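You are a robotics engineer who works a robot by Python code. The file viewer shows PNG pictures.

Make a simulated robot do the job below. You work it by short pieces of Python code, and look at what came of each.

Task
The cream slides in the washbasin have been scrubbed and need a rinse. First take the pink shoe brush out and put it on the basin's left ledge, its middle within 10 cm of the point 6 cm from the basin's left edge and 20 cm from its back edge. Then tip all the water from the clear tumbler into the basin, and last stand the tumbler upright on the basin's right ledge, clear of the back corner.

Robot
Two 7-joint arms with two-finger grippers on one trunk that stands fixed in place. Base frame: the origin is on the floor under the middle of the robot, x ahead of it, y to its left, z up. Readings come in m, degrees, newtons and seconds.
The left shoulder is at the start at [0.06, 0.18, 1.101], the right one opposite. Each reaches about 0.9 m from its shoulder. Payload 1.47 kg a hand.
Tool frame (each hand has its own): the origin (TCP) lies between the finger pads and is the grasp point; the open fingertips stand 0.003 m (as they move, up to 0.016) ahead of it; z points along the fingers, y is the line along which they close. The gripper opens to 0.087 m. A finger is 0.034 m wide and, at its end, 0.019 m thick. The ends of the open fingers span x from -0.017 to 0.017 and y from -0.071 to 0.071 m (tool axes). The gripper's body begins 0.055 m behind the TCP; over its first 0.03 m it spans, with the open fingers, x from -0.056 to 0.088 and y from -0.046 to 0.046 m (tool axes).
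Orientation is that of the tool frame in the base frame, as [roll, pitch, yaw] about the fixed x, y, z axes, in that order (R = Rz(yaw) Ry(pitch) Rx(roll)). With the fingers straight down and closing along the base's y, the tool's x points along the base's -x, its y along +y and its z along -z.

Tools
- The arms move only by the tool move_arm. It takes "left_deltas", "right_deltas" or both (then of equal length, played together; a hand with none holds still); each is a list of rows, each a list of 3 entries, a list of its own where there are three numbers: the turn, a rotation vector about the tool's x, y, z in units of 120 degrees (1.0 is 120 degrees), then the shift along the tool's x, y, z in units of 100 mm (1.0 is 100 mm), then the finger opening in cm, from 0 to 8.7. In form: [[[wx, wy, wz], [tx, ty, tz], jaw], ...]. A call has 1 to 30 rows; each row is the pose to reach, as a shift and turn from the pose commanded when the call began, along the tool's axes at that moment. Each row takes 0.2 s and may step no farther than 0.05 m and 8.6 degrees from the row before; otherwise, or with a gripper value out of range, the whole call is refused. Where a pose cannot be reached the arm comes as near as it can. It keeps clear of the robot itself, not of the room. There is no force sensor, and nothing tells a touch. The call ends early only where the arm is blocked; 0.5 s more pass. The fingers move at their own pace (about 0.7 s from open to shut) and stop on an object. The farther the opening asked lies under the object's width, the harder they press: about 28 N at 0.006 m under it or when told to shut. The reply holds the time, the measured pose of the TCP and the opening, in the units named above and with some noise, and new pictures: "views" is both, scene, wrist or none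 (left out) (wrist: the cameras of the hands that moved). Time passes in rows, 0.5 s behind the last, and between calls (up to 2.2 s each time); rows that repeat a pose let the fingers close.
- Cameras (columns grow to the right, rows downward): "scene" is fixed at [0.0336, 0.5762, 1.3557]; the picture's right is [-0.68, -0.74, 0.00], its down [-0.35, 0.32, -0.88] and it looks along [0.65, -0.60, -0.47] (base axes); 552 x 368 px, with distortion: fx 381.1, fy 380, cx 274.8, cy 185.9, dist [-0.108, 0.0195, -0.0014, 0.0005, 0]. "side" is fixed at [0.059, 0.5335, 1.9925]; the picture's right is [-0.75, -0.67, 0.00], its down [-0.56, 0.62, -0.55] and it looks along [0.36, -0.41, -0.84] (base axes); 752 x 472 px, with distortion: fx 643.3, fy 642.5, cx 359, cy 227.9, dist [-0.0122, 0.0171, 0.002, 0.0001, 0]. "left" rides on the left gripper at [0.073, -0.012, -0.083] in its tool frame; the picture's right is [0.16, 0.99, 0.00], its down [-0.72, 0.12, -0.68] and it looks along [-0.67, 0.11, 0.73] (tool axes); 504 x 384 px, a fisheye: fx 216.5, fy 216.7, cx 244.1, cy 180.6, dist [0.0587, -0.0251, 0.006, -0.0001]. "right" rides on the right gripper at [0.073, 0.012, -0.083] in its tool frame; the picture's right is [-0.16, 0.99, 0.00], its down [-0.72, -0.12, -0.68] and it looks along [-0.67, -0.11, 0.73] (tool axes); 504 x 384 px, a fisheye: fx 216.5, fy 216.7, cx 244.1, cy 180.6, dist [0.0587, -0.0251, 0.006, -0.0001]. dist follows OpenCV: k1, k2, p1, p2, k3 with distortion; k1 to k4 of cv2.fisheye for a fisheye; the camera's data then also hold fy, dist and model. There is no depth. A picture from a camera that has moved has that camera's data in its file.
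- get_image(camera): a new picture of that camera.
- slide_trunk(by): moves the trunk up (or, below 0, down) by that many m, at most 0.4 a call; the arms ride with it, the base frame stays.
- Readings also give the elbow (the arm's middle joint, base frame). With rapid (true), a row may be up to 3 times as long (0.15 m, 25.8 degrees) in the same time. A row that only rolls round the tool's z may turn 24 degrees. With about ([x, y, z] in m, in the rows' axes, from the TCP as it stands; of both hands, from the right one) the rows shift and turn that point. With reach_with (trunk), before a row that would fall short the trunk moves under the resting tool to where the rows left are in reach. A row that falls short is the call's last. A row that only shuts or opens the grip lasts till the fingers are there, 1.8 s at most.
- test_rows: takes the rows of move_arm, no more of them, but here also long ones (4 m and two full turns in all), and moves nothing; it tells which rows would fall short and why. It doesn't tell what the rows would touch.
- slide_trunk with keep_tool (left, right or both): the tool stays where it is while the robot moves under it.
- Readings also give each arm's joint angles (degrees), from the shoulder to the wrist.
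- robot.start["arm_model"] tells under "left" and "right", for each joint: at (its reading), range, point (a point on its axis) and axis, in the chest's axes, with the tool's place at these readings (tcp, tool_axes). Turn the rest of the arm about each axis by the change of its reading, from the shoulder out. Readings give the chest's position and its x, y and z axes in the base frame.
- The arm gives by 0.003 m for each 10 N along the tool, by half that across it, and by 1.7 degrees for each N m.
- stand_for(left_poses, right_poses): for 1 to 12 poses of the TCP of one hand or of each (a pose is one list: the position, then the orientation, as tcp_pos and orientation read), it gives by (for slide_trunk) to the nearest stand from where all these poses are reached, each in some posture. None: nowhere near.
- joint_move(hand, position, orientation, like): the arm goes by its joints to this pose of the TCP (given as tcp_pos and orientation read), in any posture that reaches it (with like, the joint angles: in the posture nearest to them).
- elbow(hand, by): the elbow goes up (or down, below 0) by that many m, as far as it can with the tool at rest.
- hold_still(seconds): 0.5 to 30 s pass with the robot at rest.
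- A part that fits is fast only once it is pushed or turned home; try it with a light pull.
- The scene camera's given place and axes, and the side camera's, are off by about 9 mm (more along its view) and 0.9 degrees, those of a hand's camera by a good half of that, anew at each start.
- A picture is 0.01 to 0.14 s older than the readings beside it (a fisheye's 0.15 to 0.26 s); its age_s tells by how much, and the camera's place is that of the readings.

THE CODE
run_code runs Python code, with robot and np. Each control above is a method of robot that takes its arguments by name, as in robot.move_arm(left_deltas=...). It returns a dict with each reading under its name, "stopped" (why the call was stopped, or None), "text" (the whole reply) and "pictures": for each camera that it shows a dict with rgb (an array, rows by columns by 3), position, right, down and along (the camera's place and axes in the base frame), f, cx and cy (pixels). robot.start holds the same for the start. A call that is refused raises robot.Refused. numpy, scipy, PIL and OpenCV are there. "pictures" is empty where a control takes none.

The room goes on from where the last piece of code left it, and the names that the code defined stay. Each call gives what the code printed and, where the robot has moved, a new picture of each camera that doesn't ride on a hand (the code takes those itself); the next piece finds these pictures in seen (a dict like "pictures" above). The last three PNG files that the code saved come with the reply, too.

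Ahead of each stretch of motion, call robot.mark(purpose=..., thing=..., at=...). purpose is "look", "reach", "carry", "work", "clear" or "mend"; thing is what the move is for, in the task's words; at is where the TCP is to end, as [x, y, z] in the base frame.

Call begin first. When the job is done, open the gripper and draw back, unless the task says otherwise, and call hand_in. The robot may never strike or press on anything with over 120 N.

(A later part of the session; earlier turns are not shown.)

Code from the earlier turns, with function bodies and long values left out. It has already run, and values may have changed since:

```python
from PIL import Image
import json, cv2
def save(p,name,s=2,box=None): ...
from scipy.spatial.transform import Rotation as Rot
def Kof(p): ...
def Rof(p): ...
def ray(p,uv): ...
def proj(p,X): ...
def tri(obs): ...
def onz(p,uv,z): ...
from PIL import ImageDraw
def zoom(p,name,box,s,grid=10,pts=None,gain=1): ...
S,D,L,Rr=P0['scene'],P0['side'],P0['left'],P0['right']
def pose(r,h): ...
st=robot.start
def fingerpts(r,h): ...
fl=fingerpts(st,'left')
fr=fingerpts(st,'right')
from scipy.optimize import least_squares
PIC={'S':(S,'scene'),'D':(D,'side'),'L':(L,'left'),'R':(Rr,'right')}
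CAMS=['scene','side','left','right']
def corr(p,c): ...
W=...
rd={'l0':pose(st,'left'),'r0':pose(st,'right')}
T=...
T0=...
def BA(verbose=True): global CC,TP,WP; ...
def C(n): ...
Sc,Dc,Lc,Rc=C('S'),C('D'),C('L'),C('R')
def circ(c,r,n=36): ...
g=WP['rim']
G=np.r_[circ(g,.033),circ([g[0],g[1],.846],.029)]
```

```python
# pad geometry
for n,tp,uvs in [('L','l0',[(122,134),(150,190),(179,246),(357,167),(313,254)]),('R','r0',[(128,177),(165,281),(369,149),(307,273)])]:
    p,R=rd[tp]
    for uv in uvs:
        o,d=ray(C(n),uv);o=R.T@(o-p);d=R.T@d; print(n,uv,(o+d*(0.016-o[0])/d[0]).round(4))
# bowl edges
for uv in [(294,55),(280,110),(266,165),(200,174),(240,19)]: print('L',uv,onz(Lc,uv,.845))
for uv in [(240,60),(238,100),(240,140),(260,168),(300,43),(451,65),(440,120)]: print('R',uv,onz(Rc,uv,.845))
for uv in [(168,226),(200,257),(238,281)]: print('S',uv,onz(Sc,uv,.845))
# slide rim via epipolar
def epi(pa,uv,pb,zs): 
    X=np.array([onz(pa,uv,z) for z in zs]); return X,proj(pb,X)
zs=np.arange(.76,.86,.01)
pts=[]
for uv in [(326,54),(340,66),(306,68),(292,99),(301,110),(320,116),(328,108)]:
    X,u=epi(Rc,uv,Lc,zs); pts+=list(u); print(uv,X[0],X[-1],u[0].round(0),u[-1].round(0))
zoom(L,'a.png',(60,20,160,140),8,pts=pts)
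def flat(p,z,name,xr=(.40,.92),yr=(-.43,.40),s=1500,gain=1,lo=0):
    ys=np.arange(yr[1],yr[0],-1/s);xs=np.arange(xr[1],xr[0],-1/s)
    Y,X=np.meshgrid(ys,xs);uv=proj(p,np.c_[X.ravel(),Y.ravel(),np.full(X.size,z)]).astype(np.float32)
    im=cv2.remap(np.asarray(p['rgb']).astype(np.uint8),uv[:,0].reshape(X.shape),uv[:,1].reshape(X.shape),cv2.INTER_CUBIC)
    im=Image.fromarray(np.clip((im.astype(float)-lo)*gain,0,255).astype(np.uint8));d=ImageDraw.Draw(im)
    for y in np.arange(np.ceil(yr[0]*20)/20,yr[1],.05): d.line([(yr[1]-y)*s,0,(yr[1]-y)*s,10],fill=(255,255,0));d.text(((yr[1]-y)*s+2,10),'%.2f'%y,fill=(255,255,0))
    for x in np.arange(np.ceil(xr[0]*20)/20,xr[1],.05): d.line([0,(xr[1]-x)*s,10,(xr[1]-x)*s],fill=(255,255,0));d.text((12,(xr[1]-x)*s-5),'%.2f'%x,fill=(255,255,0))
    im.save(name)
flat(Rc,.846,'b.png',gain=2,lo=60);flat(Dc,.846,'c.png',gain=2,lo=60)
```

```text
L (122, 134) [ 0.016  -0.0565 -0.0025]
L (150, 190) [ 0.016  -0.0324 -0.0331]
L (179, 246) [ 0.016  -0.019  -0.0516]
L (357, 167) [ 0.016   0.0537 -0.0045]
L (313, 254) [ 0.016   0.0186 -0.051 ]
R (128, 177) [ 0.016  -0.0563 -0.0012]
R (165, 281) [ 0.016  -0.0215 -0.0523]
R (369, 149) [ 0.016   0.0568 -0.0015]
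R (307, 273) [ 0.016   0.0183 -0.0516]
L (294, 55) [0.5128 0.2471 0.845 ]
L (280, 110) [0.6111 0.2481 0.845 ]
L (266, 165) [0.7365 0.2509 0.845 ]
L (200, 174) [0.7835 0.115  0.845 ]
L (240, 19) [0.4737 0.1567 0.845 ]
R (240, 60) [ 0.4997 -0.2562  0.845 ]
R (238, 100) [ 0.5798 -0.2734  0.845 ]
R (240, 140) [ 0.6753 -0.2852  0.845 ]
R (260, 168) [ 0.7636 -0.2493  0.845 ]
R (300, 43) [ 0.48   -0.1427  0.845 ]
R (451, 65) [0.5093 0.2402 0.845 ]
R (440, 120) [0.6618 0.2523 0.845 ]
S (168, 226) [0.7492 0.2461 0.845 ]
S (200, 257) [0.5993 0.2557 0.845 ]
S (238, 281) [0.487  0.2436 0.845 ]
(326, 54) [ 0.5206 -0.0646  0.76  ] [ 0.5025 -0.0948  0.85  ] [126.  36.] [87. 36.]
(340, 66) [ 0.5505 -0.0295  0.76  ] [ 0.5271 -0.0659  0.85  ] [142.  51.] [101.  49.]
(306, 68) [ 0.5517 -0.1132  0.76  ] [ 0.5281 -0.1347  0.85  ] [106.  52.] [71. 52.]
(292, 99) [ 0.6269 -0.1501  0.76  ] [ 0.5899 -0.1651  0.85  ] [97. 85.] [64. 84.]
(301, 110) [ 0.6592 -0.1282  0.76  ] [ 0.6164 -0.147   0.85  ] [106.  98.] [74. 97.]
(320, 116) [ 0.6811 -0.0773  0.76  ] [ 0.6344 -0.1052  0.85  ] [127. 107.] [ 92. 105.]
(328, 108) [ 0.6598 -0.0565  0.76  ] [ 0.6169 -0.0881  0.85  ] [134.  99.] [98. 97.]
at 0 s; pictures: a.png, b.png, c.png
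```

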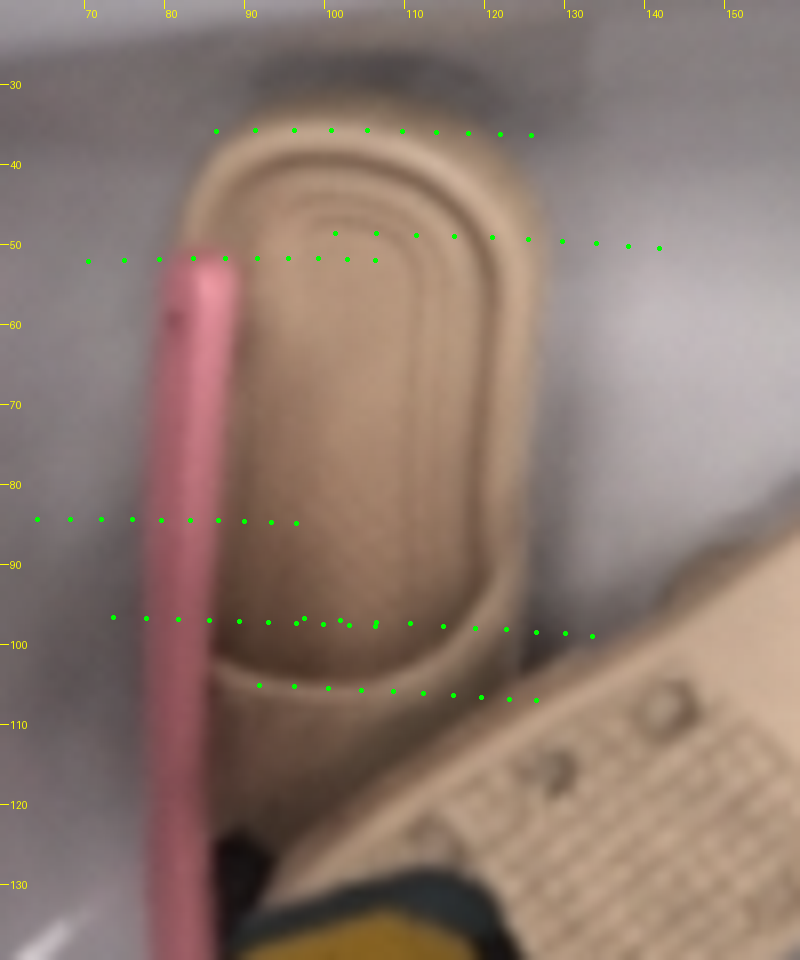

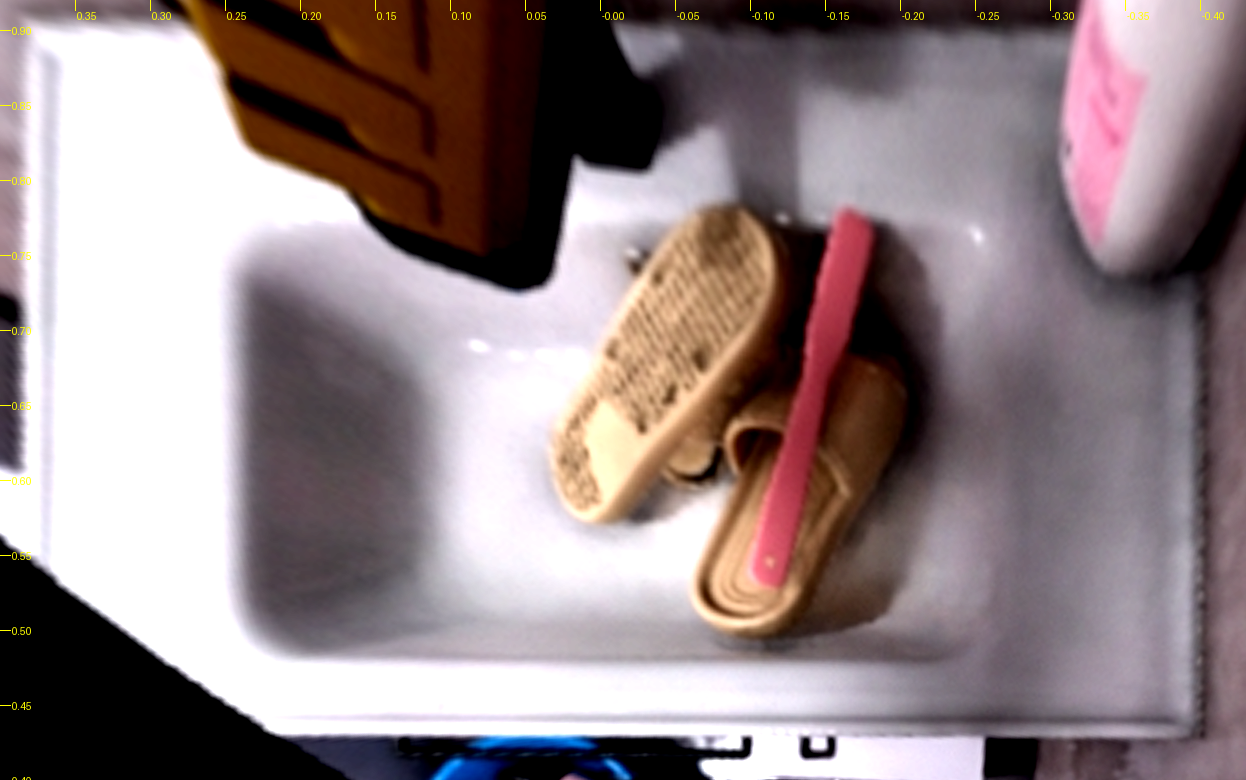

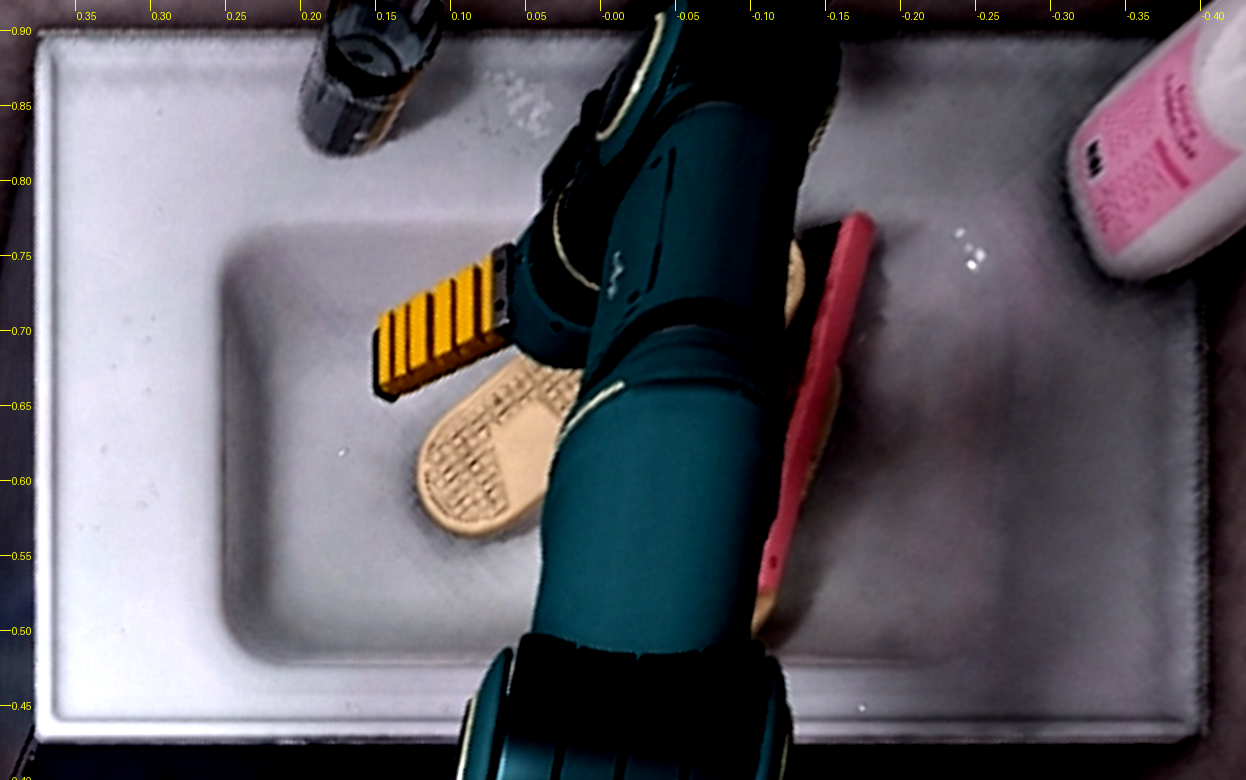

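```python
AM=st['arm_model']; CH=np.array(st['chest position'])
def FK(h,q,ch=None,full=False):
    m=AM[h]; ch=CH if ch is None else ch
    R=np.eye(3);t=np.zeros(3);pts=[];axs=[]
    for i in range(7):
        a=np.array(m['axis'][i]);a=a/np.linalg.norm(a);p=np.array(m['point'][i])
        pts.append(R@p+t+ch);axs.append(R@a)
        Ri=Rot.from_rotvec(a*np.radians(q[i]-m['at'][i])).as_matrix()
        t=t+R@(p-Ri@p);R=R@Ri
    P_=R@np.array(m['tcp'])+t+ch;Rt=R@np.array(m['tool_axes']).T
    return (P_,Rt,np.array(pts),np.array(axs)) if full else (P_,Rt)
def IK(h,p,R,q0,ch=None,it=60,center=0.0):
    q=np.array(q0,float);rg=np.array(AM[h]['range']);mid=rg.mean(1);half=(rg[:,1]-rg[:,0])/2
    for k in range(it):
        P_,Rt,pts,axs=FK(h,q,ch,True)
        e=np.r_[p-P_,0.3*Rot.from_matrix(R@Rt.T).as_rotvec()]
        if np.linalg.norm(e)<1e-4 and k>2: break
        J=np.r_[np.cross(axs,P_-pts).T,0.3*axs.T]
        w=1/(1+20*np.maximum(0,np.abs(q-mid)/half-.8)/.2)
        Jw=J*w; dq=w*(Jw.T@np.linalg.solve(Jw@Jw.T+1e-4*np.eye(6),e))
        s=np.abs(dq).max(); dq*=min(1,.2/max(s,1e-9))
        q=np.clip(q+np.degrees(dq),rg[:,0],rg[:,1])
    return q,np.linalg.norm(e)
def Rside(yaw,pitch,roll=0): # camera up, fingers along yaw, pitched down
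    B=np.array([[0,0,1],[0,-1,0],[1,0,0.]]).T
    return Rot.from_euler('z',yaw,degrees=True).as_matrix()@Rot.from_euler('y',pitch,degrees=True).as_matrix()@Rot.from_euler('x',roll,degrees=True).as_matrix()@B
def eul(R): return Rot.from_matrix(R).as_euler('xyz',degrees=True)
print(Rside(0,0))
rng=np.random.default_rng(0)
def sols(h,p,R,ch=None,n=40):
    out=[];rg=np.array(AM[h]['range'])
    for i in range(n):
        q0=np.array(AM[h]['at'])+rng.normal(size=7)*[25,25,50,10,100,60,100];q0=np.clip(q0,rg[:,0]+5,rg[:,1]-5)
        q,e=IK(h,np.array(p),R,q0,ch)
        if e<1e-3: out.append((q.round(0),FK(h,q,ch,True)[2][3].round(2)))
    out.sort(key=lambda a:a[0][2])
    for q,e in out: print('  ',q,e)
np.set_printoptions(suppress=True,linewidth=160)
print('left glass');sols('left',[.836,.171,.895],Rside(0,8),n=25)
print('left ledge');sols('left',[.58,-.33,.895],Rside(-45,8),n=25)
print('right glass');sols('right',[.837,.167,.895],Rside(24,8),n=25)
print('right ledge');sols('right',[.55,-.33,.895],Rside(-15,8),n=25)
```

```text
[[ 0.  0.  1.]
 [ 0. -1.  0.]
 [ 1.  0.  0.]]
left glass
   [ -28.   97.  -71.   71.   12.  -42. -132.] [0.39 0.03 1.1 ]
   [ -26.   90.  -61.   71.   10.  -43. -143.] [0.4  0.05 1.12]
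   [ -15.   78.  -36.   71.    5.  -46. -167.] [0.42 0.13 1.17]
   [  1.  72.  -7.  71.  -2. -46. 167.] [0.42 0.22 1.17]
   [  5.  72.  -0.  71.  -3. -46. 162.] [0.42 0.24 1.16]
   [ 18.  74.  22.  71.  -8. -45. 143.] [0.41 0.29 1.13]
   [ 19.  75.  24.  71.  -8. -44. 142.] [0.41 0.3  1.12]
   [ 20.  75.  25.  71.  -8. -44. 140.] [0.4  0.3  1.12]
left ledge
   [ -73.   99.  -51.   85.    9.  -53. -139.] [ 0.19 -0.16  1.14]
   [-30.  81.   9.  85.  -7. -54. 157.] [0.37 0.01 1.18]
   [-29.  82.  11.  85.  -7. -53. 155.] [0.38 0.01 1.18]
   [-23.  83.  18.  85.  -9. -52. 147.] [0.39 0.04 1.16]
   [  5. 106.  60.  85. -15. -44.  96.] [0.4  0.13 0.99]
right glass
   [ -38.  111.  -82.   39. -163.   24.   54.] [0.35 0.03 1.03]
   [ -38.  111.  -82.   39. -163.   24.   54.] [0.35 0.03 1.03]
   [ -38.  111.  -82.   39. -163.   24.   54.] [0.35 0.03 1.03]
   [ -38.  109.  -78.   39. -164.   24.   50.] [0.35 0.03 1.04]
   [ -35.  104.  -60.   39.   12.  -26. -145.] [0.36 0.02 1.06]
   [ -34.  102.  -53.   39.   10.  -26. -151.] [0.37 0.01 1.07]
   [ -33.  100.  -48.   39.    9.  -27. -155.] [0.37 0.01 1.07]
   [-21.  94.  -9.  39.  -3. -27. 172.] [ 0.4  -0.04  1.09]
   [ -4.  99.  41.  39. -16. -24. 130.] [ 0.41 -0.1   1.04]
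   [ -4.  99.  42.  39. 164.  24. -51.] [ 0.41 -0.1   1.04]
   [ -4.  99.  43.  39. 164.  24. -51.] [ 0.41 -0.1   1.04]
   [ -4.  99.  43.  39. 164.  24. -51.] [ 0.41 -0.1   1.04]
   [ -3. 100.  48.  39. 163.  24. -56.] [ 0.41 -0.11  1.03]
   [ -2. 101.  50.  39. 162.  23. -58.] [ 0.41 -0.11  1.03]
   [ -1. 102.  54.  39. 162.  23. -62.] [ 0.41 -0.11  1.02]
   [ -0. 103.  59.  39. -19. -22. 113.] [ 0.41 -0.11  1.02]
   [  0. 104.  62.  39. 161.  22. -69.] [ 0.41 -0.11  1.01]
   [  1. 106.  69.  39. 160.  21. -76.] [ 0.41 -0.11  1.  ]
   [  1. 107.  70.  39. 160.  21. -77.] [ 0.4  -0.11  1.  ]
   [  1. 107.  70.  39. 160.  21. -77.] [ 0.4  -0.11  1.  ]
   [  2. 109.  77.  39. 159.  20. -84.] [ 0.4  -0.11  0.99]
right ledge
   [-110.  -67. -133.  129.  159.   75.  -61.] [ 0.2  -0.52  1.1 ]
   [ -37.  104.  -74.  129.   20.  -78. -112.] [0.36 0.02 1.07]
   [ -33.   94.  -68.  129. -163.   82.   57.] [ 0.38 -0.01  1.12]
   [ -32.   91.  -66.  129. -164.   83.   53.] [ 0.39 -0.02  1.14]
   [ -32.   91.  -66.  129. -164.   83.   53.] [ 0.39 -0.02  1.14]
   [ -32.   91.  -66.  129. -164.   83.   53.] [ 0.39 -0.02  1.14]
   [ -32.   91.  -66.  129. -164.   83.   53.] [ 0.39 -0.02  1.14]
   [ -32.   91.  -66.  129. -164.   83.   53.] [ 0.39 -0.02  1.14]
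   [ -32.   91.  -66.  129. -164.   83.   53.] [ 0.39 -0.02  1.14]
   [ -32.   91.  -66.  129. -164.   83.   53.] [ 0.39 -0.02  1.14]
   [ -32.   91.  -66.  129. -164.   83.   53.] [ 0.39 -0.02  1.14]
   [ -18.   70.  -49.  129.    7.  -88. -153.] [ 0.4  -0.14  1.23]
   [ -15.   66.  -45.  129.    5.  -89. -158.] [ 0.4  -0.16  1.24]
   [ 40.  52.  14. 129. -14. -85. 150.] [ 0.3  -0.43  1.22]
   [ 42.  52.  16. 129. -14. -85. 148.] [ 0.3  -0.43  1.21]
   [ 49.  54.  23. 129. 164.  83. -38.] [ 0.28 -0.46  1.2 ]
   [ 55.  57.  31. 129. 162.  81. -44.] [ 0.26 -0.48  1.17]
   [ 65.  63.  41. 129. 160.  78. -54.] [ 0.22 -0.5   1.13]
   [ 76.  74.  54. 129. 158.  72. -70.] [ 0.17 -0.52  1.06]
   [ 81.  82.  60. 129. 157.  68. -79.] [ 0.15 -0.52  1.01]
   [ 82.  83.  61. 129. 157.  67. -82.] [ 0.14 -0.52  1.  ]
at 0 s; pictures: none, as the robot has not moved
```

```python
from scipy.spatial.transform import Slerp, RotationSpline
from scipy.interpolate import CubicSpline, PchipInterpolator
cmd={'left':[*pose(st,'left'),8.7],'right':[*pose(st,'right'),8.7]}
cmd['left'][1]=np.diag([-1.,1,-1]);
def rows_of(h,poses,start=None):
    p0,R0=(start or cmd[h])[:2]
    return [[(np.degrees(Rot.from_matrix(R0.T@R).as_rotvec())/120).tolist(),(R0.T@(p-p0)/.1).tolist(),float(j)] for p,R,j in poses]
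def path(way,vmax=.04,wmax=7.5,ease=(1,1),ramp=2.5,nmin=2):
    """way: list of (p,R,jaw) from the current pose; smooth path, with eased ends"""
    ps=np.array([w[0] for w in way],float);Rs=Rot.from_matrix([w[1] for w in way]);js=np.array([w[2] for w in way],float)
    d=np.maximum(np.maximum(np.linalg.norm(np.diff(ps,axis=0),axis=1)/vmax,np.degrees((Rs[:-1].inv()*Rs[1:]).magnitude())/wmax),1e-3)
    s=np.r_[0,np.cumsum(d)]
    fp=PchipInterpolator(s,ps);fj=PchipInterpolator(s,js)
    Rm=Rs[len(way)//2]; fr=PchipInterpolator(s,(Rm.inv()*Rs).as_rotvec()) if len(way)>2 else None
    sl=Slerp(s,Rs)
    FR=(lambda u:Rm*Rot.from_rotvec(fr(u))) if fr is not None else sl
    u=np.linspace(0,s[-1],600);PP=fp(u);RR=FR(u)
    c=np.r_[0,np.cumsum(np.maximum(np.linalg.norm(np.diff(PP,axis=0),axis=1)/vmax,np.degrees((RR[:-1].inv()*RR[1:]).magnitude())/wmax)+1e-9)]
    for n in range(nmin,200):
        t=np.arange(n)+.5;v=np.ones(n)
        if ease[0]: v=np.minimum(v,t/(ramp*ease[0]))
        if ease[1]: v=np.minimum(v,(n-t)/(ramp*ease[1]))
        if v.sum()>=c[-1]: break
    uu=np.clip(np.interp(np.cumsum(v)/v.sum()*c[-1],c,u),0,s[-1])
    return [(fp(a),FR(a).as_matrix(),float(fj(a))) for a in uu]
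last={}
def go(h,poses,views=None,**kw):
    global last
    assert len(poses)<=30,len(poses)
    a={h+'_deltas':rows_of(h,poses)}
    if views: a['views']=views
    r=robot.move_arm(**a,**kw); last=r
    cmd[h]=[np.array(poses[-1][0]),poses[-1][1],poses[-1][2]]
    p,R=pose(r,h)
    print('t',r['time_s'],'stopped',r['stopped'],'tcp',p,'err mm',((p-cmd[h][0])*1000).round(1),'deg',np.degrees(Rot.from_matrix(R@cmd[h][1].T).as_rotvec()).round(2),'w',r[h+'_gripper_width'],'q',r[h+'_joint angles'],'elbow',r[h+'_elbow'],'chest',r.get('chest position'))
    return r
def Rdown(yaw,roll=0,pitch=0): # roll>0: wrist toward -y
    return Rot.from_euler('z',yaw,degrees=True).as_matrix()@Rot.from_euler('x',roll,degrees=True).as_matrix()@Rot.from_euler('y',pitch,degrees=True).as_matrix()@np.diag([-1.,1,-1])
bx=WP['head']-WP['hole'];bx/=np.linalg.norm(bx);byaw=np.degrees(np.arctan2(bx[1],bx[0]));print(byaw)
def brushpts(roll,w=.012,t=.011):
    Rb=Rdown(byaw,roll);out=[]
    for a in np.linspace(-.013,.1,12):
        for y,z in[(-w,0),(w,0),(w,t),(-w,t)]: out.append(WP['hole']+bx*a+Rb@np.array([0,y,z]))
    return np.array(out)
B=brushpts(28)
zoom(L,'a.png',(60,40,115,125),10,pts=proj(Lc,B));zoom(Rr,'b.png',(285,55,340,130),11,pts=proj(Rc,B));zoom(S,'c.png',(280,160,345,220),13,pts=proj(Sc,B))
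Rb=Rdown(byaw,24);pc=WP['hole']+bx*.042+Rb[:,2]*.0055
pg=pc-Rb[:,2]*.005; ppre=pg-Rb[:,2]*.06
print(pc,pg,ppre,Rb[:,2])
way=[tuple(cmd['left']),(np.array([.56,-.04,1.0]),Rdown(byaw*.7,15),6),(ppre,Rb,4.5)]
A1=path(way);print(len(A1))
print(robot.test_rows(left_deltas=rows_of('left',A1+[(pg,Rb,4.5)]))['text'])
def segd(a,b,X):
    t=np.clip((X-a)@(b-a)/((b-a)@(b-a)),0,1);return np.linalg.norm(a+t[:,None]*(b-a)-X,axis=1).min()
q=AM['left']['at']
for p,R,j in A1+[(pg,Rb,4.5)]:
    q,e=IK('left',p,R,q);_,_,pts,_=FK('left',q,None,True)
    print(p.round(3),q.round(0),pts[3].round(2),round(segd(pts[3],pts[5],fr),3),round(segd(pts[5],p,fr),3))
```

```text
-14.080911373056752
[ 0.58551753 -0.1219746   0.84437064] [ 0.58502275 -0.12394717  0.84893836] [ 0.57908541 -0.1476181   0.90375109] [ 0.09895572  0.39451548 -0.91354546]
13
every row is in reach
[0.532 0.164 1.113] [-10.  22.   0.  98. -22.  65.  20.] [0.23 0.26 1.41] 0.357 0.338
[0.535 0.144 1.104] [-12.  24.   1.  98. -24.  65.  23.] [0.24 0.25 1.41] 0.331 0.315
[0.539 0.111 1.089] [-15.  28.   1.  98. -26.  64.  27.] [0.25 0.23 1.41] 0.288 0.278
[0.543 0.078 1.073] [-19.  32.   1.  96. -29.  64.  31.] [0.27 0.21 1.4 ] 0.245 0.24
[0.547 0.046 1.056] [-22.  36.   1.  94. -31.  64.  34.] [0.29 0.19 1.39] 0.203 0.201
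[0.552 0.015 1.037] [-25.  41.   1.  92. -32.  64.  36.] [0.3  0.16 1.37] 0.162 0.162
[ 0.556 -0.015  1.017] [-28.  46.   1.  88. -34.  65.  39.] [0.32 0.13 1.36] 0.123 0.123
[ 0.561 -0.045  0.996] [-30.  52.   0.  84. -35.  66.  40.] [0.33 0.1  1.34] 0.089 0.089
[ 0.566 -0.074  0.974] [-32.  57.  -0.  79. -36.  67.  42.] [0.34 0.07 1.32] 0.067 0.07
[ 0.57  -0.101  0.95 ] [-34.  63.  -1.  74. -37.  69.  43.] [0.34 0.04 1.29] 0.054 0.075
[ 0.575 -0.127  0.925] [-36.  70.  -1.  67. -38.  71.  43.] [0.35 0.02 1.26] 0.054 0.099
[ 0.578 -0.143  0.909] [-37.  74.  -1.  62. -38.  72.  43.] [ 0.35 -0.    1.24] 0.059 0.116
[ 0.579 -0.148  0.904] [-37.  75.  -1.  60. -38.  73.  42.] [ 0.35 -0.01  1.23] 0.061 0.122
[ 0.585 -0.124  0.849] [-35.  78.  -3.  63. -40.  67.  44.] [ 0.36 -0.    1.2 ] 0.103 0.173
at 0 s; pictures: scene, side, a.png, b.png, c.png
```

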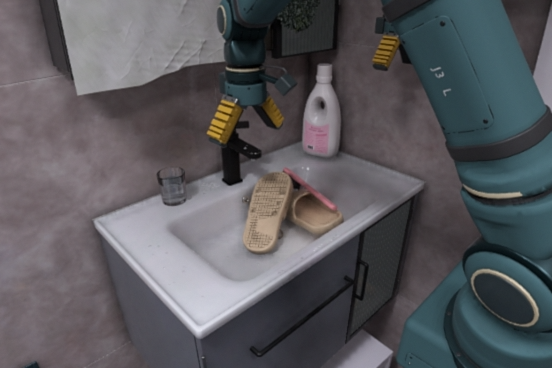

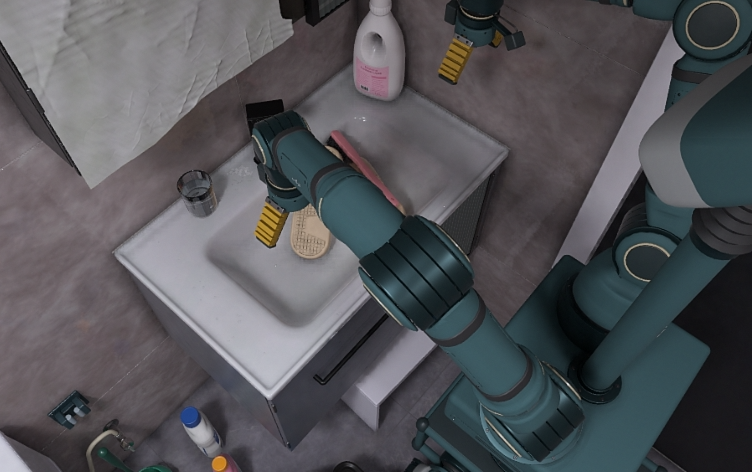

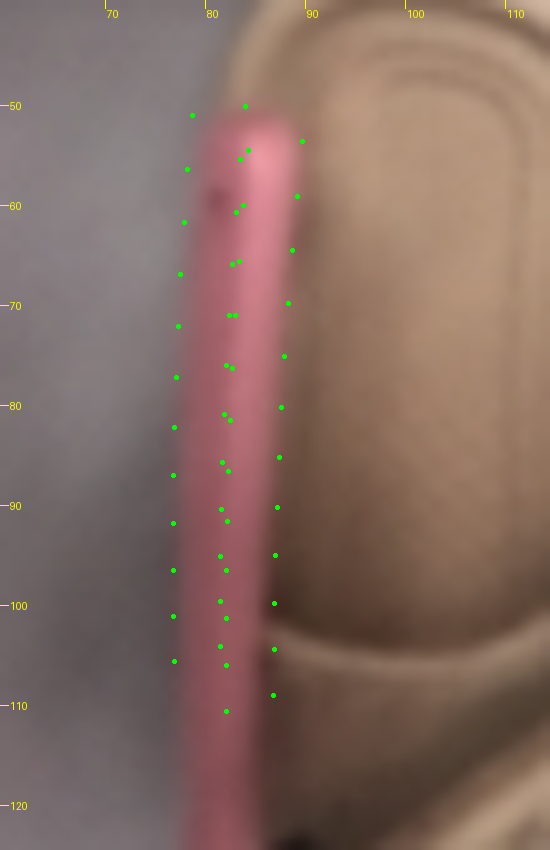

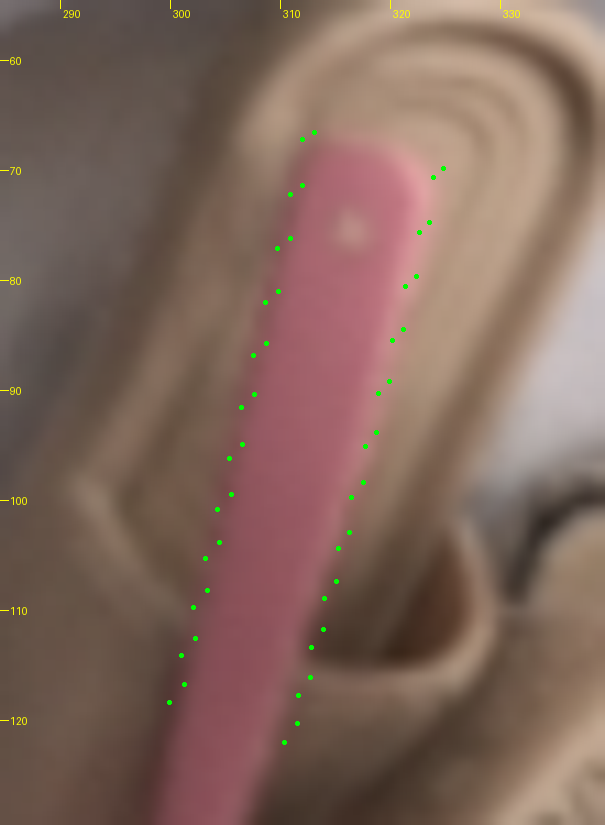

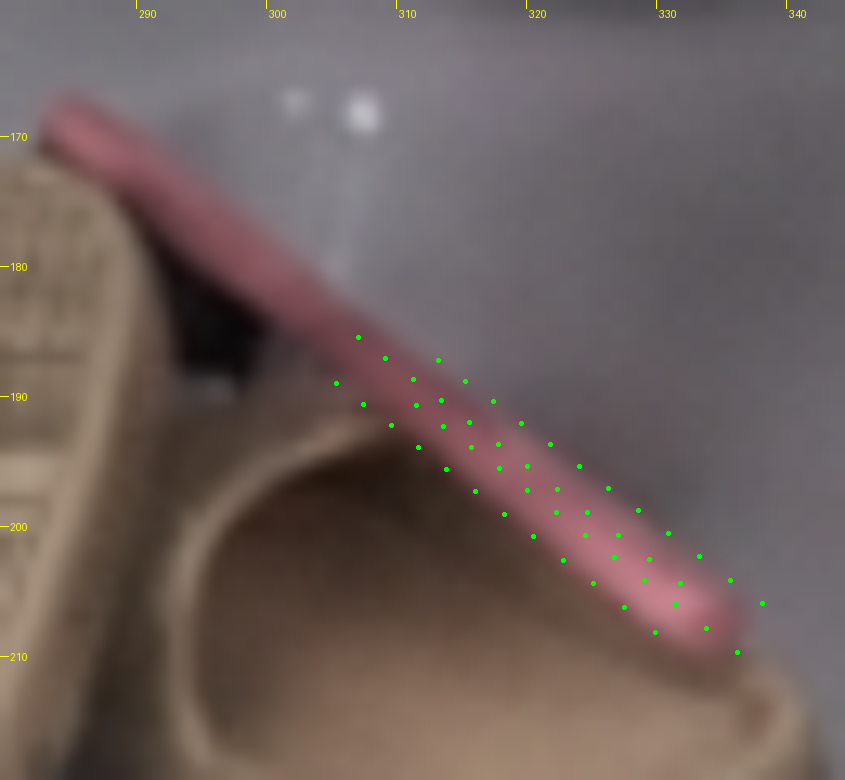

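```python
pR,RR_=pose(st,'right')
rightpts=np.array([pR+RR_@np.array(v) for v in [(x,y,z) for x in(-.017,.017) for y,z in[(-.071,-.015),(-.056,.003),(.056,.003),(.071,-.015)]]+[(.09,y,-.07) for y in(-.01,.035)]+[(.11,y,-.09) for y in(-.01,.035)]])
for roll,pitch in [(24,0),(24,10),(22,15),(20,10),(15,10)]:
    Rb=Rdown(byaw,roll,-pitch);n=Rdown(byaw,roll)[:,2]
    pg=pc-n*.005;ppre=pg-n*.05
    way=[tuple(cmd['left']),(np.array([.56,.0,.97]),Rdown(byaw*.6,roll*.55,-pitch*.7),6),(ppre,Rb,4.5)]
    A1=path(way);q=AM['left']['at'];cl=[]
    for p,R,j in A1+[(pg,Rb,4.5)]:
        q,e=IK('left',p,R,q);_,_,pts,_=FK('left',q,None,True);cl.append(round(segd(pts[3],pts[5],rightpts),3))
    print(roll,pitch,Rb[:,2].round(2),min(cl),cl[-1],q.round(0),len(A1))
```

```text
24 0 [ 0.1   0.39 -0.91] 0.077 0.112 [-35.  78.  -3.  63. -39.  67.  43.] 13
24 10 [ 0.27  0.35 -0.9 ] 0.075 0.11 [-38.  74.  -6.  73. -46.  54.  52.] 13
22 15 [ 0.34  0.29 -0.9 ] 0.079 0.113 [-39.  72.  -8.  79. -50.  47.  57.] 13
20 10 [ 0.25  0.28 -0.93] 0.078 0.113 [-37.  73.  -6.  75. -45.  51.  51.] 13
15 10 [ 0.23  0.2  -0.95] 0.087 0.12 [-35.  71.  -5.  77. -43.  47.  49.] 12
at 0 s; pictures: none, as the robot has not moved
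```

```python
Rb=Rdown(byaw,23);n=Rb[:,2]
pg=pc-n*.005;ppre=pg-n*.048
way=[tuple(cmd['left']),(np.array([.56,.0,.965]),Rdown(byaw*.6,12),6),(ppre,Rb,4.2)]
A1=path(way)
print(robot.test_rows(left_deltas=rows_of('left',A1))['text'])
robot.mark(purpose='reach',thing='pink shoe brush',at=pg.round(3).tolist())
r=go('left',A1)
def snap(name,cam):
    r=robot.get_image(camera=cam);PIC[name]=(r['pictures'][cam],cam);return PIC[name][0]
L1=snap('L1','left');R1=snap('R1','right');rd['l1']=pose(r,'left')
zoom(L1,'a.png',(60,0,440,330),3,grid=20,pts=proj(C('L1'),B))
zoom(R1,'b.png',(200,0,440,220),4,grid=20)
```

```text
every row is in reach
t 3.1 stopped None tcp [ 0.5821 -0.1422  0.8927] err mm [ 1.6 -0.1 -0.5] deg [ 0.1  -0.02 -0.22] w 0.0431 q [-37.4, 75.5, -3.5, 61.6, -36.0, 70.0, 41.4] elbow [0.3492, -0.0058, 1.2275] chest [0.0292, -0.0004, 1.1002]
at 3 s; pictures: scene, side, a.png, b.png
```

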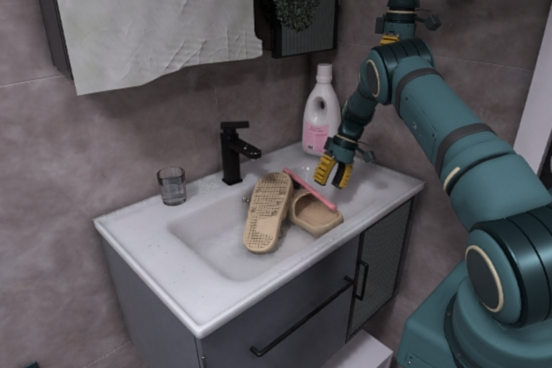

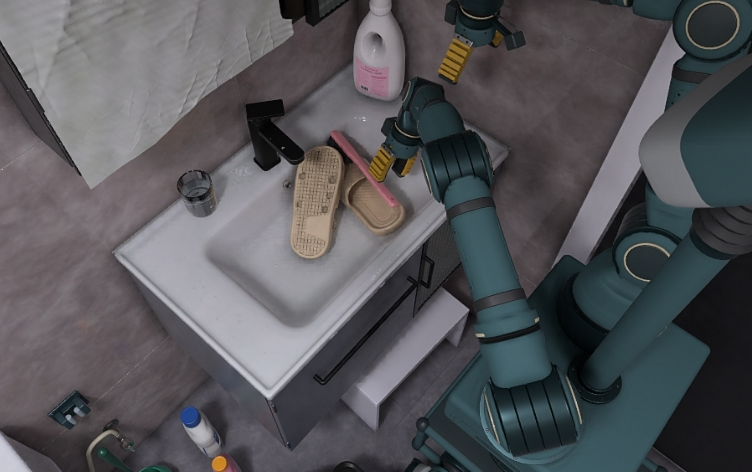

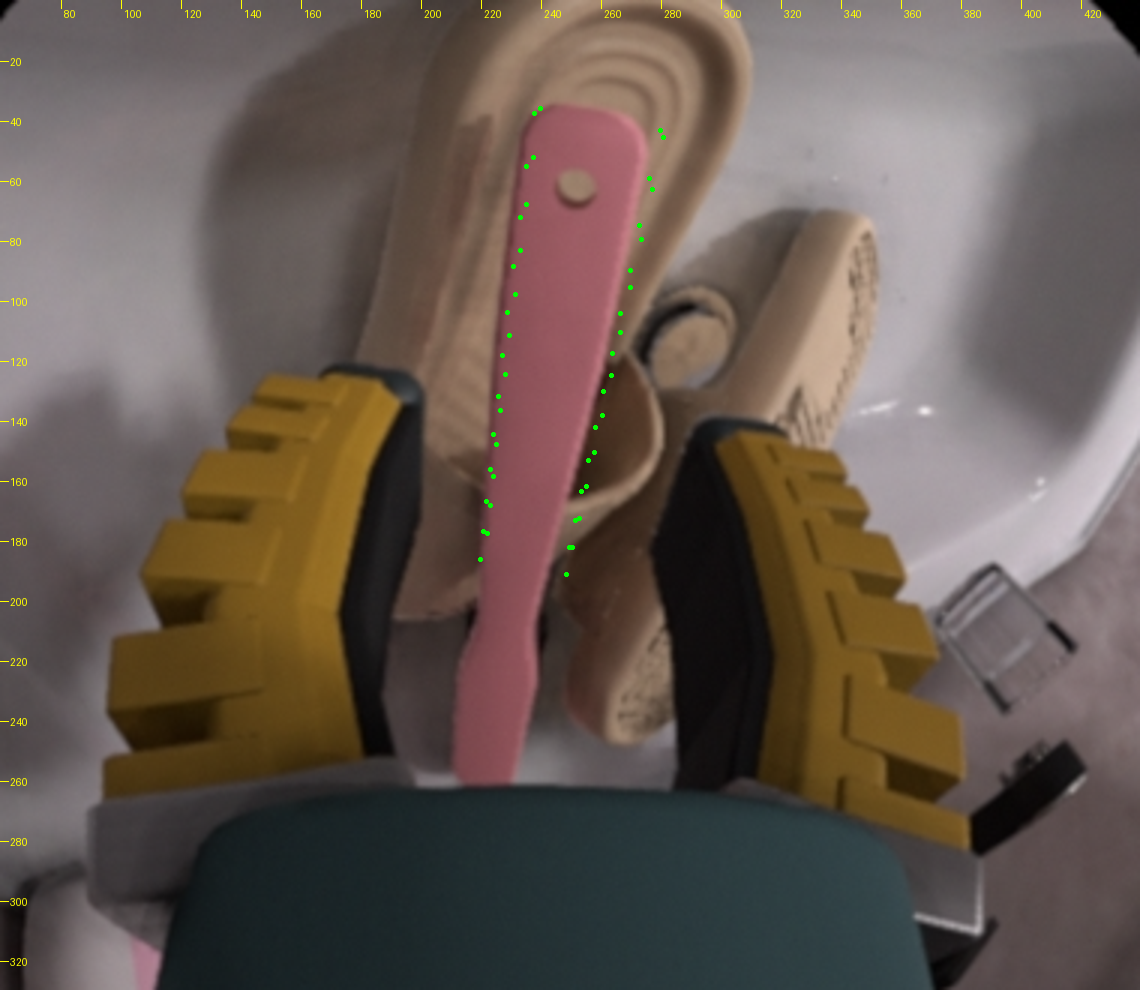

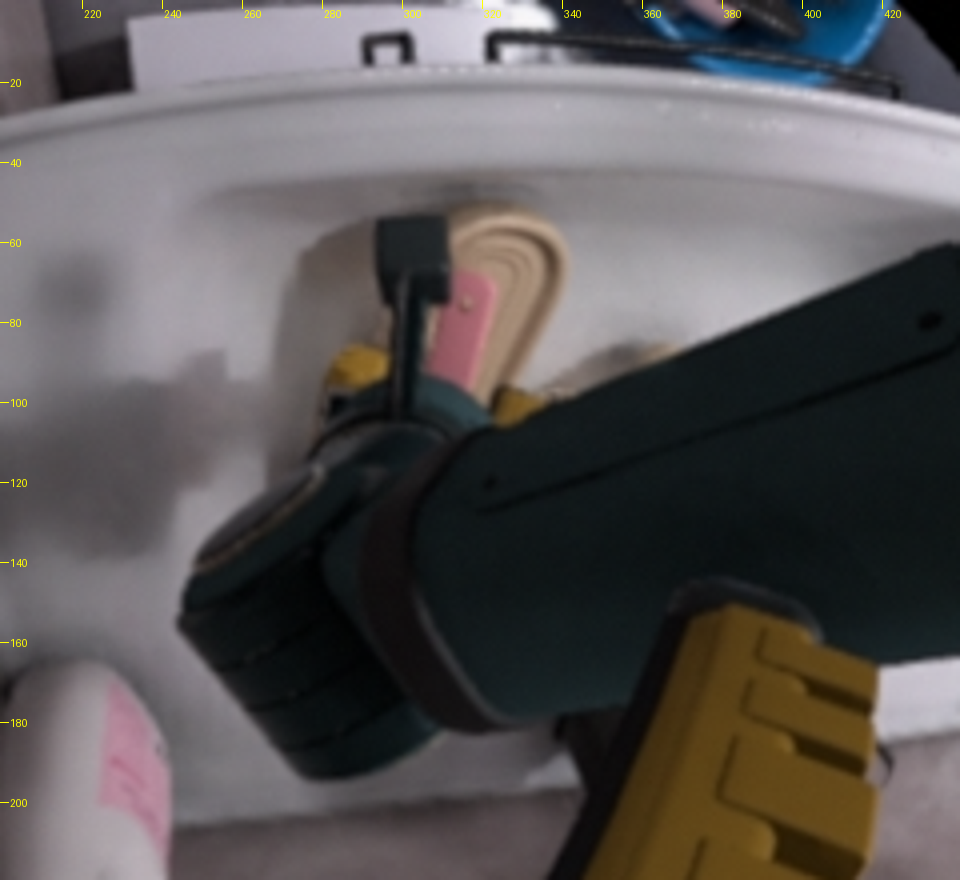

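```python
S1=snap('S1','scene');D1=snap('D1','side')
zoom(L1,'a.png',(355,170,435,300),8,gain=1.3,pts=proj(C('L1'),np.r_[circ(WP['rim'],.0355),circ([WP['rim'][0],WP['rim'][1],.845],.03)]))
zoom(D1,'b.png',(270,110,440,270),6,gain=1.2)
zoom(S1,'c.png',(290,115,390,230),8,gain=1.4)
W['hole'].append(('L1',(251.7,62)))
BA()
```

```text
scene [-0.3 -0.7  1.7] [-0.21  0.98  0.62]
side [-2.3  0.8 -8.8] [-0.51 -0.03  0.51]
left [1.1 0.4 5.5] [-0.18 -0.02  0.06]
right [-2.  -5.4  7.7] [ 0.19 -0.16 -0.44]
BL [0.8956 0.3741 0.8499]
FL [0.4338 0.3709 0.8469]
FR [ 0.4292 -0.3992  0.8469]
hole [ 0.5441 -0.1148  0.846 ]
head [ 0.7719 -0.1714  0.8506]
rim [0.8461 0.1709 0.9244]
ovf [ 0.7713 -0.0082  0.807 ]
bar [ 0.7942 -0.3074  0.8742]
labTR [ 0.7397 -0.3271  0.9629]
labBR [ 0.7415 -0.33    0.8614]
cap [ 0.7877 -0.3494  1.1362]
hL [0.4166 0.2564 0.7001]
hR [ 0.4144 -0.0523  0.701 ]
dot1 [ 0.6534 -0.0112  0.8119]
dot2 [ 0.6666 -0.0388  0.8265]
dot3 [0.7111 0.0127 0.8063]
T [ 0.0149  0.0639 -0.0009]
G [ 0.0185  0.0173 -0.0518]
K [ 0.0172  0.0322 -0.0503]
W [ 0.0185  0.0721 -0.018 ]
B [ 0.0186  0.0332 -0.074 ]
scr [ 0.0305  0.0176 -0.0901]
[('T', 'R', array([-1.4, -0.5])), ('K', 'R', array([0.7, 1.4]))] 21.202811615484165
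at 3 s; pictures: a.png, b.png, c.png
```

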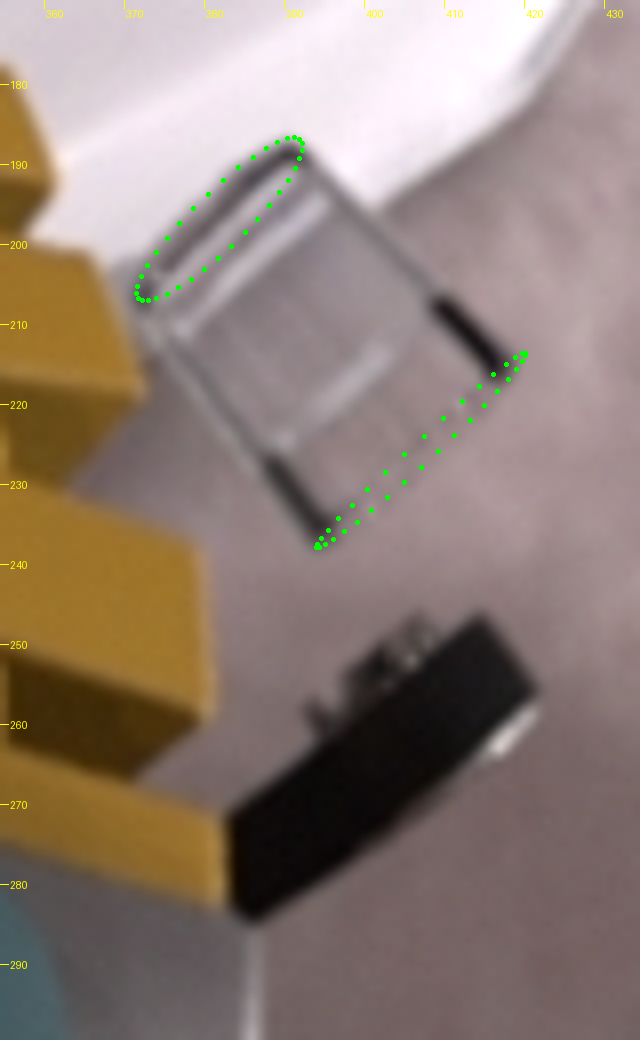

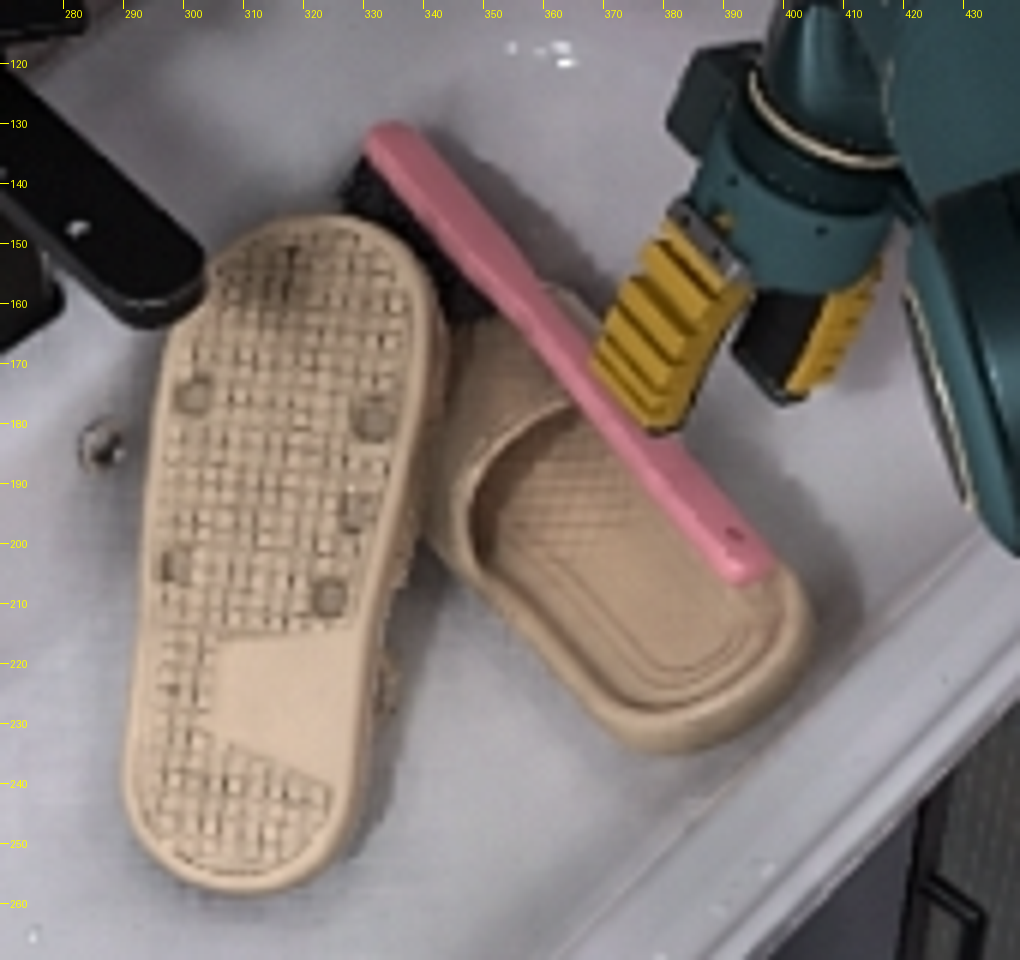

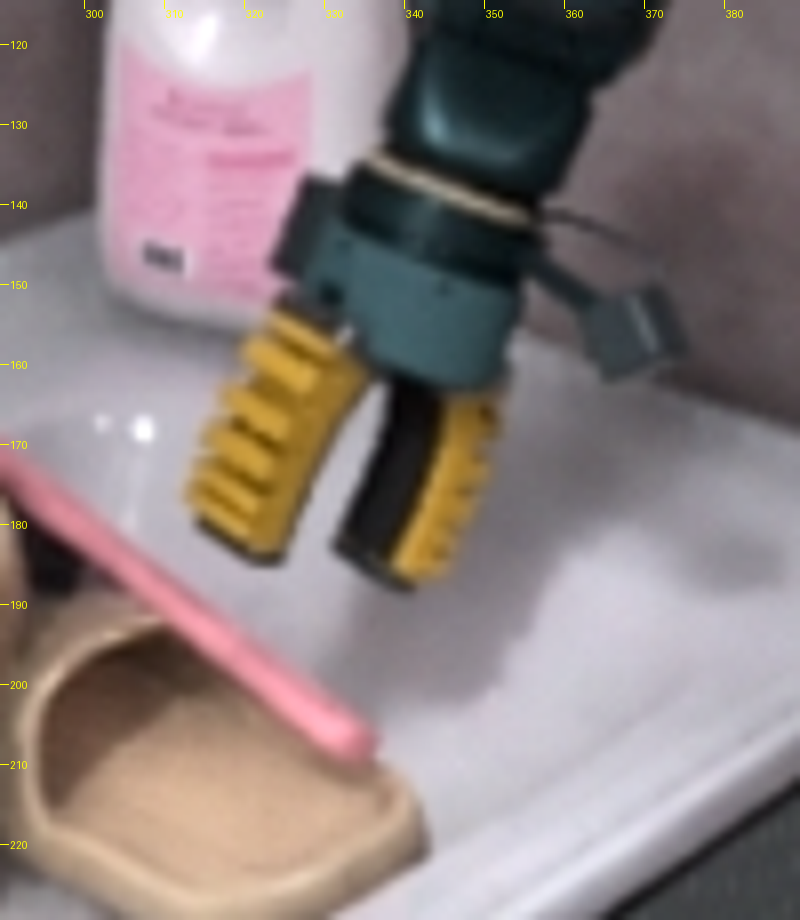

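```python
W['rim'].append(('L1',(406.4,226.2)));W['ovf'].append(('D1',(286.3,184)))
W['dot1'].append(('D1',(324.2,209.2)));W['dot2'].append(('D1',(328.5,194.7)));W['dot3'].append(('D1',(298.5,203.8)))
T['scr']+=[('D1','l1',1,(406.5,147.8)),('S1','l1',1,(345,150.2))]
BA()
p1,R1_=rd['l1']
def intool(n,tp,uv,axis,val):
    p,R=rd[tp];o,d=ray(C(n),uv);o=R.T@(o-p);d=R.T@d;return (o+d*(val-o[axis])/d[axis]).round(4)
print('hole in tool',R1_.T@(WP['hole']-p1),'head',R1_.T@(WP['head']-p1))
print('tips',intool('L1','l1',(199,127),0,.016),intool('L1','l1',(292,142),0,.016))
zt=(R1_.T@(WP['hole']+bx*.042-p1))[2]
for uv in [(227,100),(264.5,106),(224.5,125),(259,130),(223,150),(253,154)]: print(intool('L1','l1',uv,2,zt+.002))
```

```text
scene [ 0.3 -0.8  1.3] [-0.2   0.93  0.64]
side [-1.1  0.8 -9.4] [-0.5  -0.09  0.51]
left [1.  0.6 5.5] [-0.2  -0.01  0.04]
right [-2.  -5.2  7.7] [ 0.16 -0.15 -0.44]
BL [0.8962 0.3745 0.85  ]
FL [0.434  0.371  0.8469]
FR [ 0.4296 -0.3992  0.8468]
hole [ 0.5443 -0.1148  0.846 ]
head [ 0.7725 -0.1713  0.8506]
rim [0.8475 0.1708 0.9239]
ovf [ 0.7716 -0.0081  0.8071]
bar [ 0.7948 -0.3074  0.8743]
labTR [ 0.7401 -0.3271  0.963 ]
labBR [ 0.7421 -0.33    0.8615]
cap [ 0.7882 -0.3494  1.1364]
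hL [0.4168 0.2565 0.7   ]
hR [ 0.4148 -0.0523  0.7009]
dot1 [ 0.6541 -0.0113  0.8121]
dot2 [ 0.6669 -0.0391  0.8269]
dot3 [0.7116 0.0129 0.8064]
T [ 0.0147  0.0638 -0.0011]
G [ 0.0184  0.0173 -0.0521]
K [ 0.0171  0.0321 -0.0505]
W [ 0.0185  0.072  -0.0182]
B [ 0.0186  0.0331 -0.0742]
scr [ 0.031   0.0176 -0.0907]
[('T', 'R', array([-1.4, -0.5])), ('K', 'R', array([0.7, 1.4]))] 22.009298188321257
hole in tool [ 0.04335135 -0.0025091   0.04969878] head [-0.19165252  0.00078447  0.0461095 ]
tips [ 0.016  -0.0251  0.0141] [0.016  0.0218 0.0119]
[ 0.0168 -0.0137  0.0511]
[0.0165 0.0105 0.0511]
[-0.0015 -0.0133  0.0511]
[-0.0017  0.0105  0.0511]
[-0.0222 -0.0123  0.0511]
[-0.0224  0.0101  0.0511]
at 3 s; pictures: none, as the robot has not moved
```

```python
Sc,Dc,Lc,Rc=C('S'),C('D'),C('L'),C('R')
print('toe',tri([(Sc,(278,172.5)),(Dc,(324,146.5)),(Rc,(321,165))]),'spout',tri([(Sc,(258,155)),(Dc,(299,160))]),tri([(Sc,(252,159)),(C('L1'),(405,252))]))
p0=cmd['left'][0];pg=p0+n*.0505-Rb[:,0]*.001
A2=path([tuple(cmd['left']),(pg,Rb,4.2)],vmax=.02,ramp=1.5)
A2+=[(pg,Rb,1.2)]
print(len(A2),pg)
r=go('left',A2)
L2=snap('L2','left');rd['l2']=pose(r,'left');S2=snap('S2','scene')
zoom(L2,'a.png',(60,0,440,330),3,grid=20)
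zoom(S2,'b.png',(235,130,375,250),7,gain=1.3)
```

```text
toe (array([ 0.7423, -0.1069,  0.8732]), [0.0066, 0.0018, 0.0068]) spout (array([0.6953, 0.006 , 0.9714]), [0.0015, 0.0015]) (array([0.7105, 0.011 , 0.9595]), [0.0022, 0.0022])
5 [ 0.58624983 -0.12316537  0.8466719 ]
t 5.0 stopped None tcp [ 0.5864 -0.1232  0.8475] err mm [ 0.2 -0.   0.8] deg [-0.07  0.12 -0.22] w 0.0198 q [-35.2, 78.5, -4.9, 62.7, -37.1, 65.0, 42.1] elbow [0.3583, -0.0024, 1.2055] chest [0.0291, -0.0002, 1.1002]
at 5 s; pictures: scene, side, a.png, b.png
```

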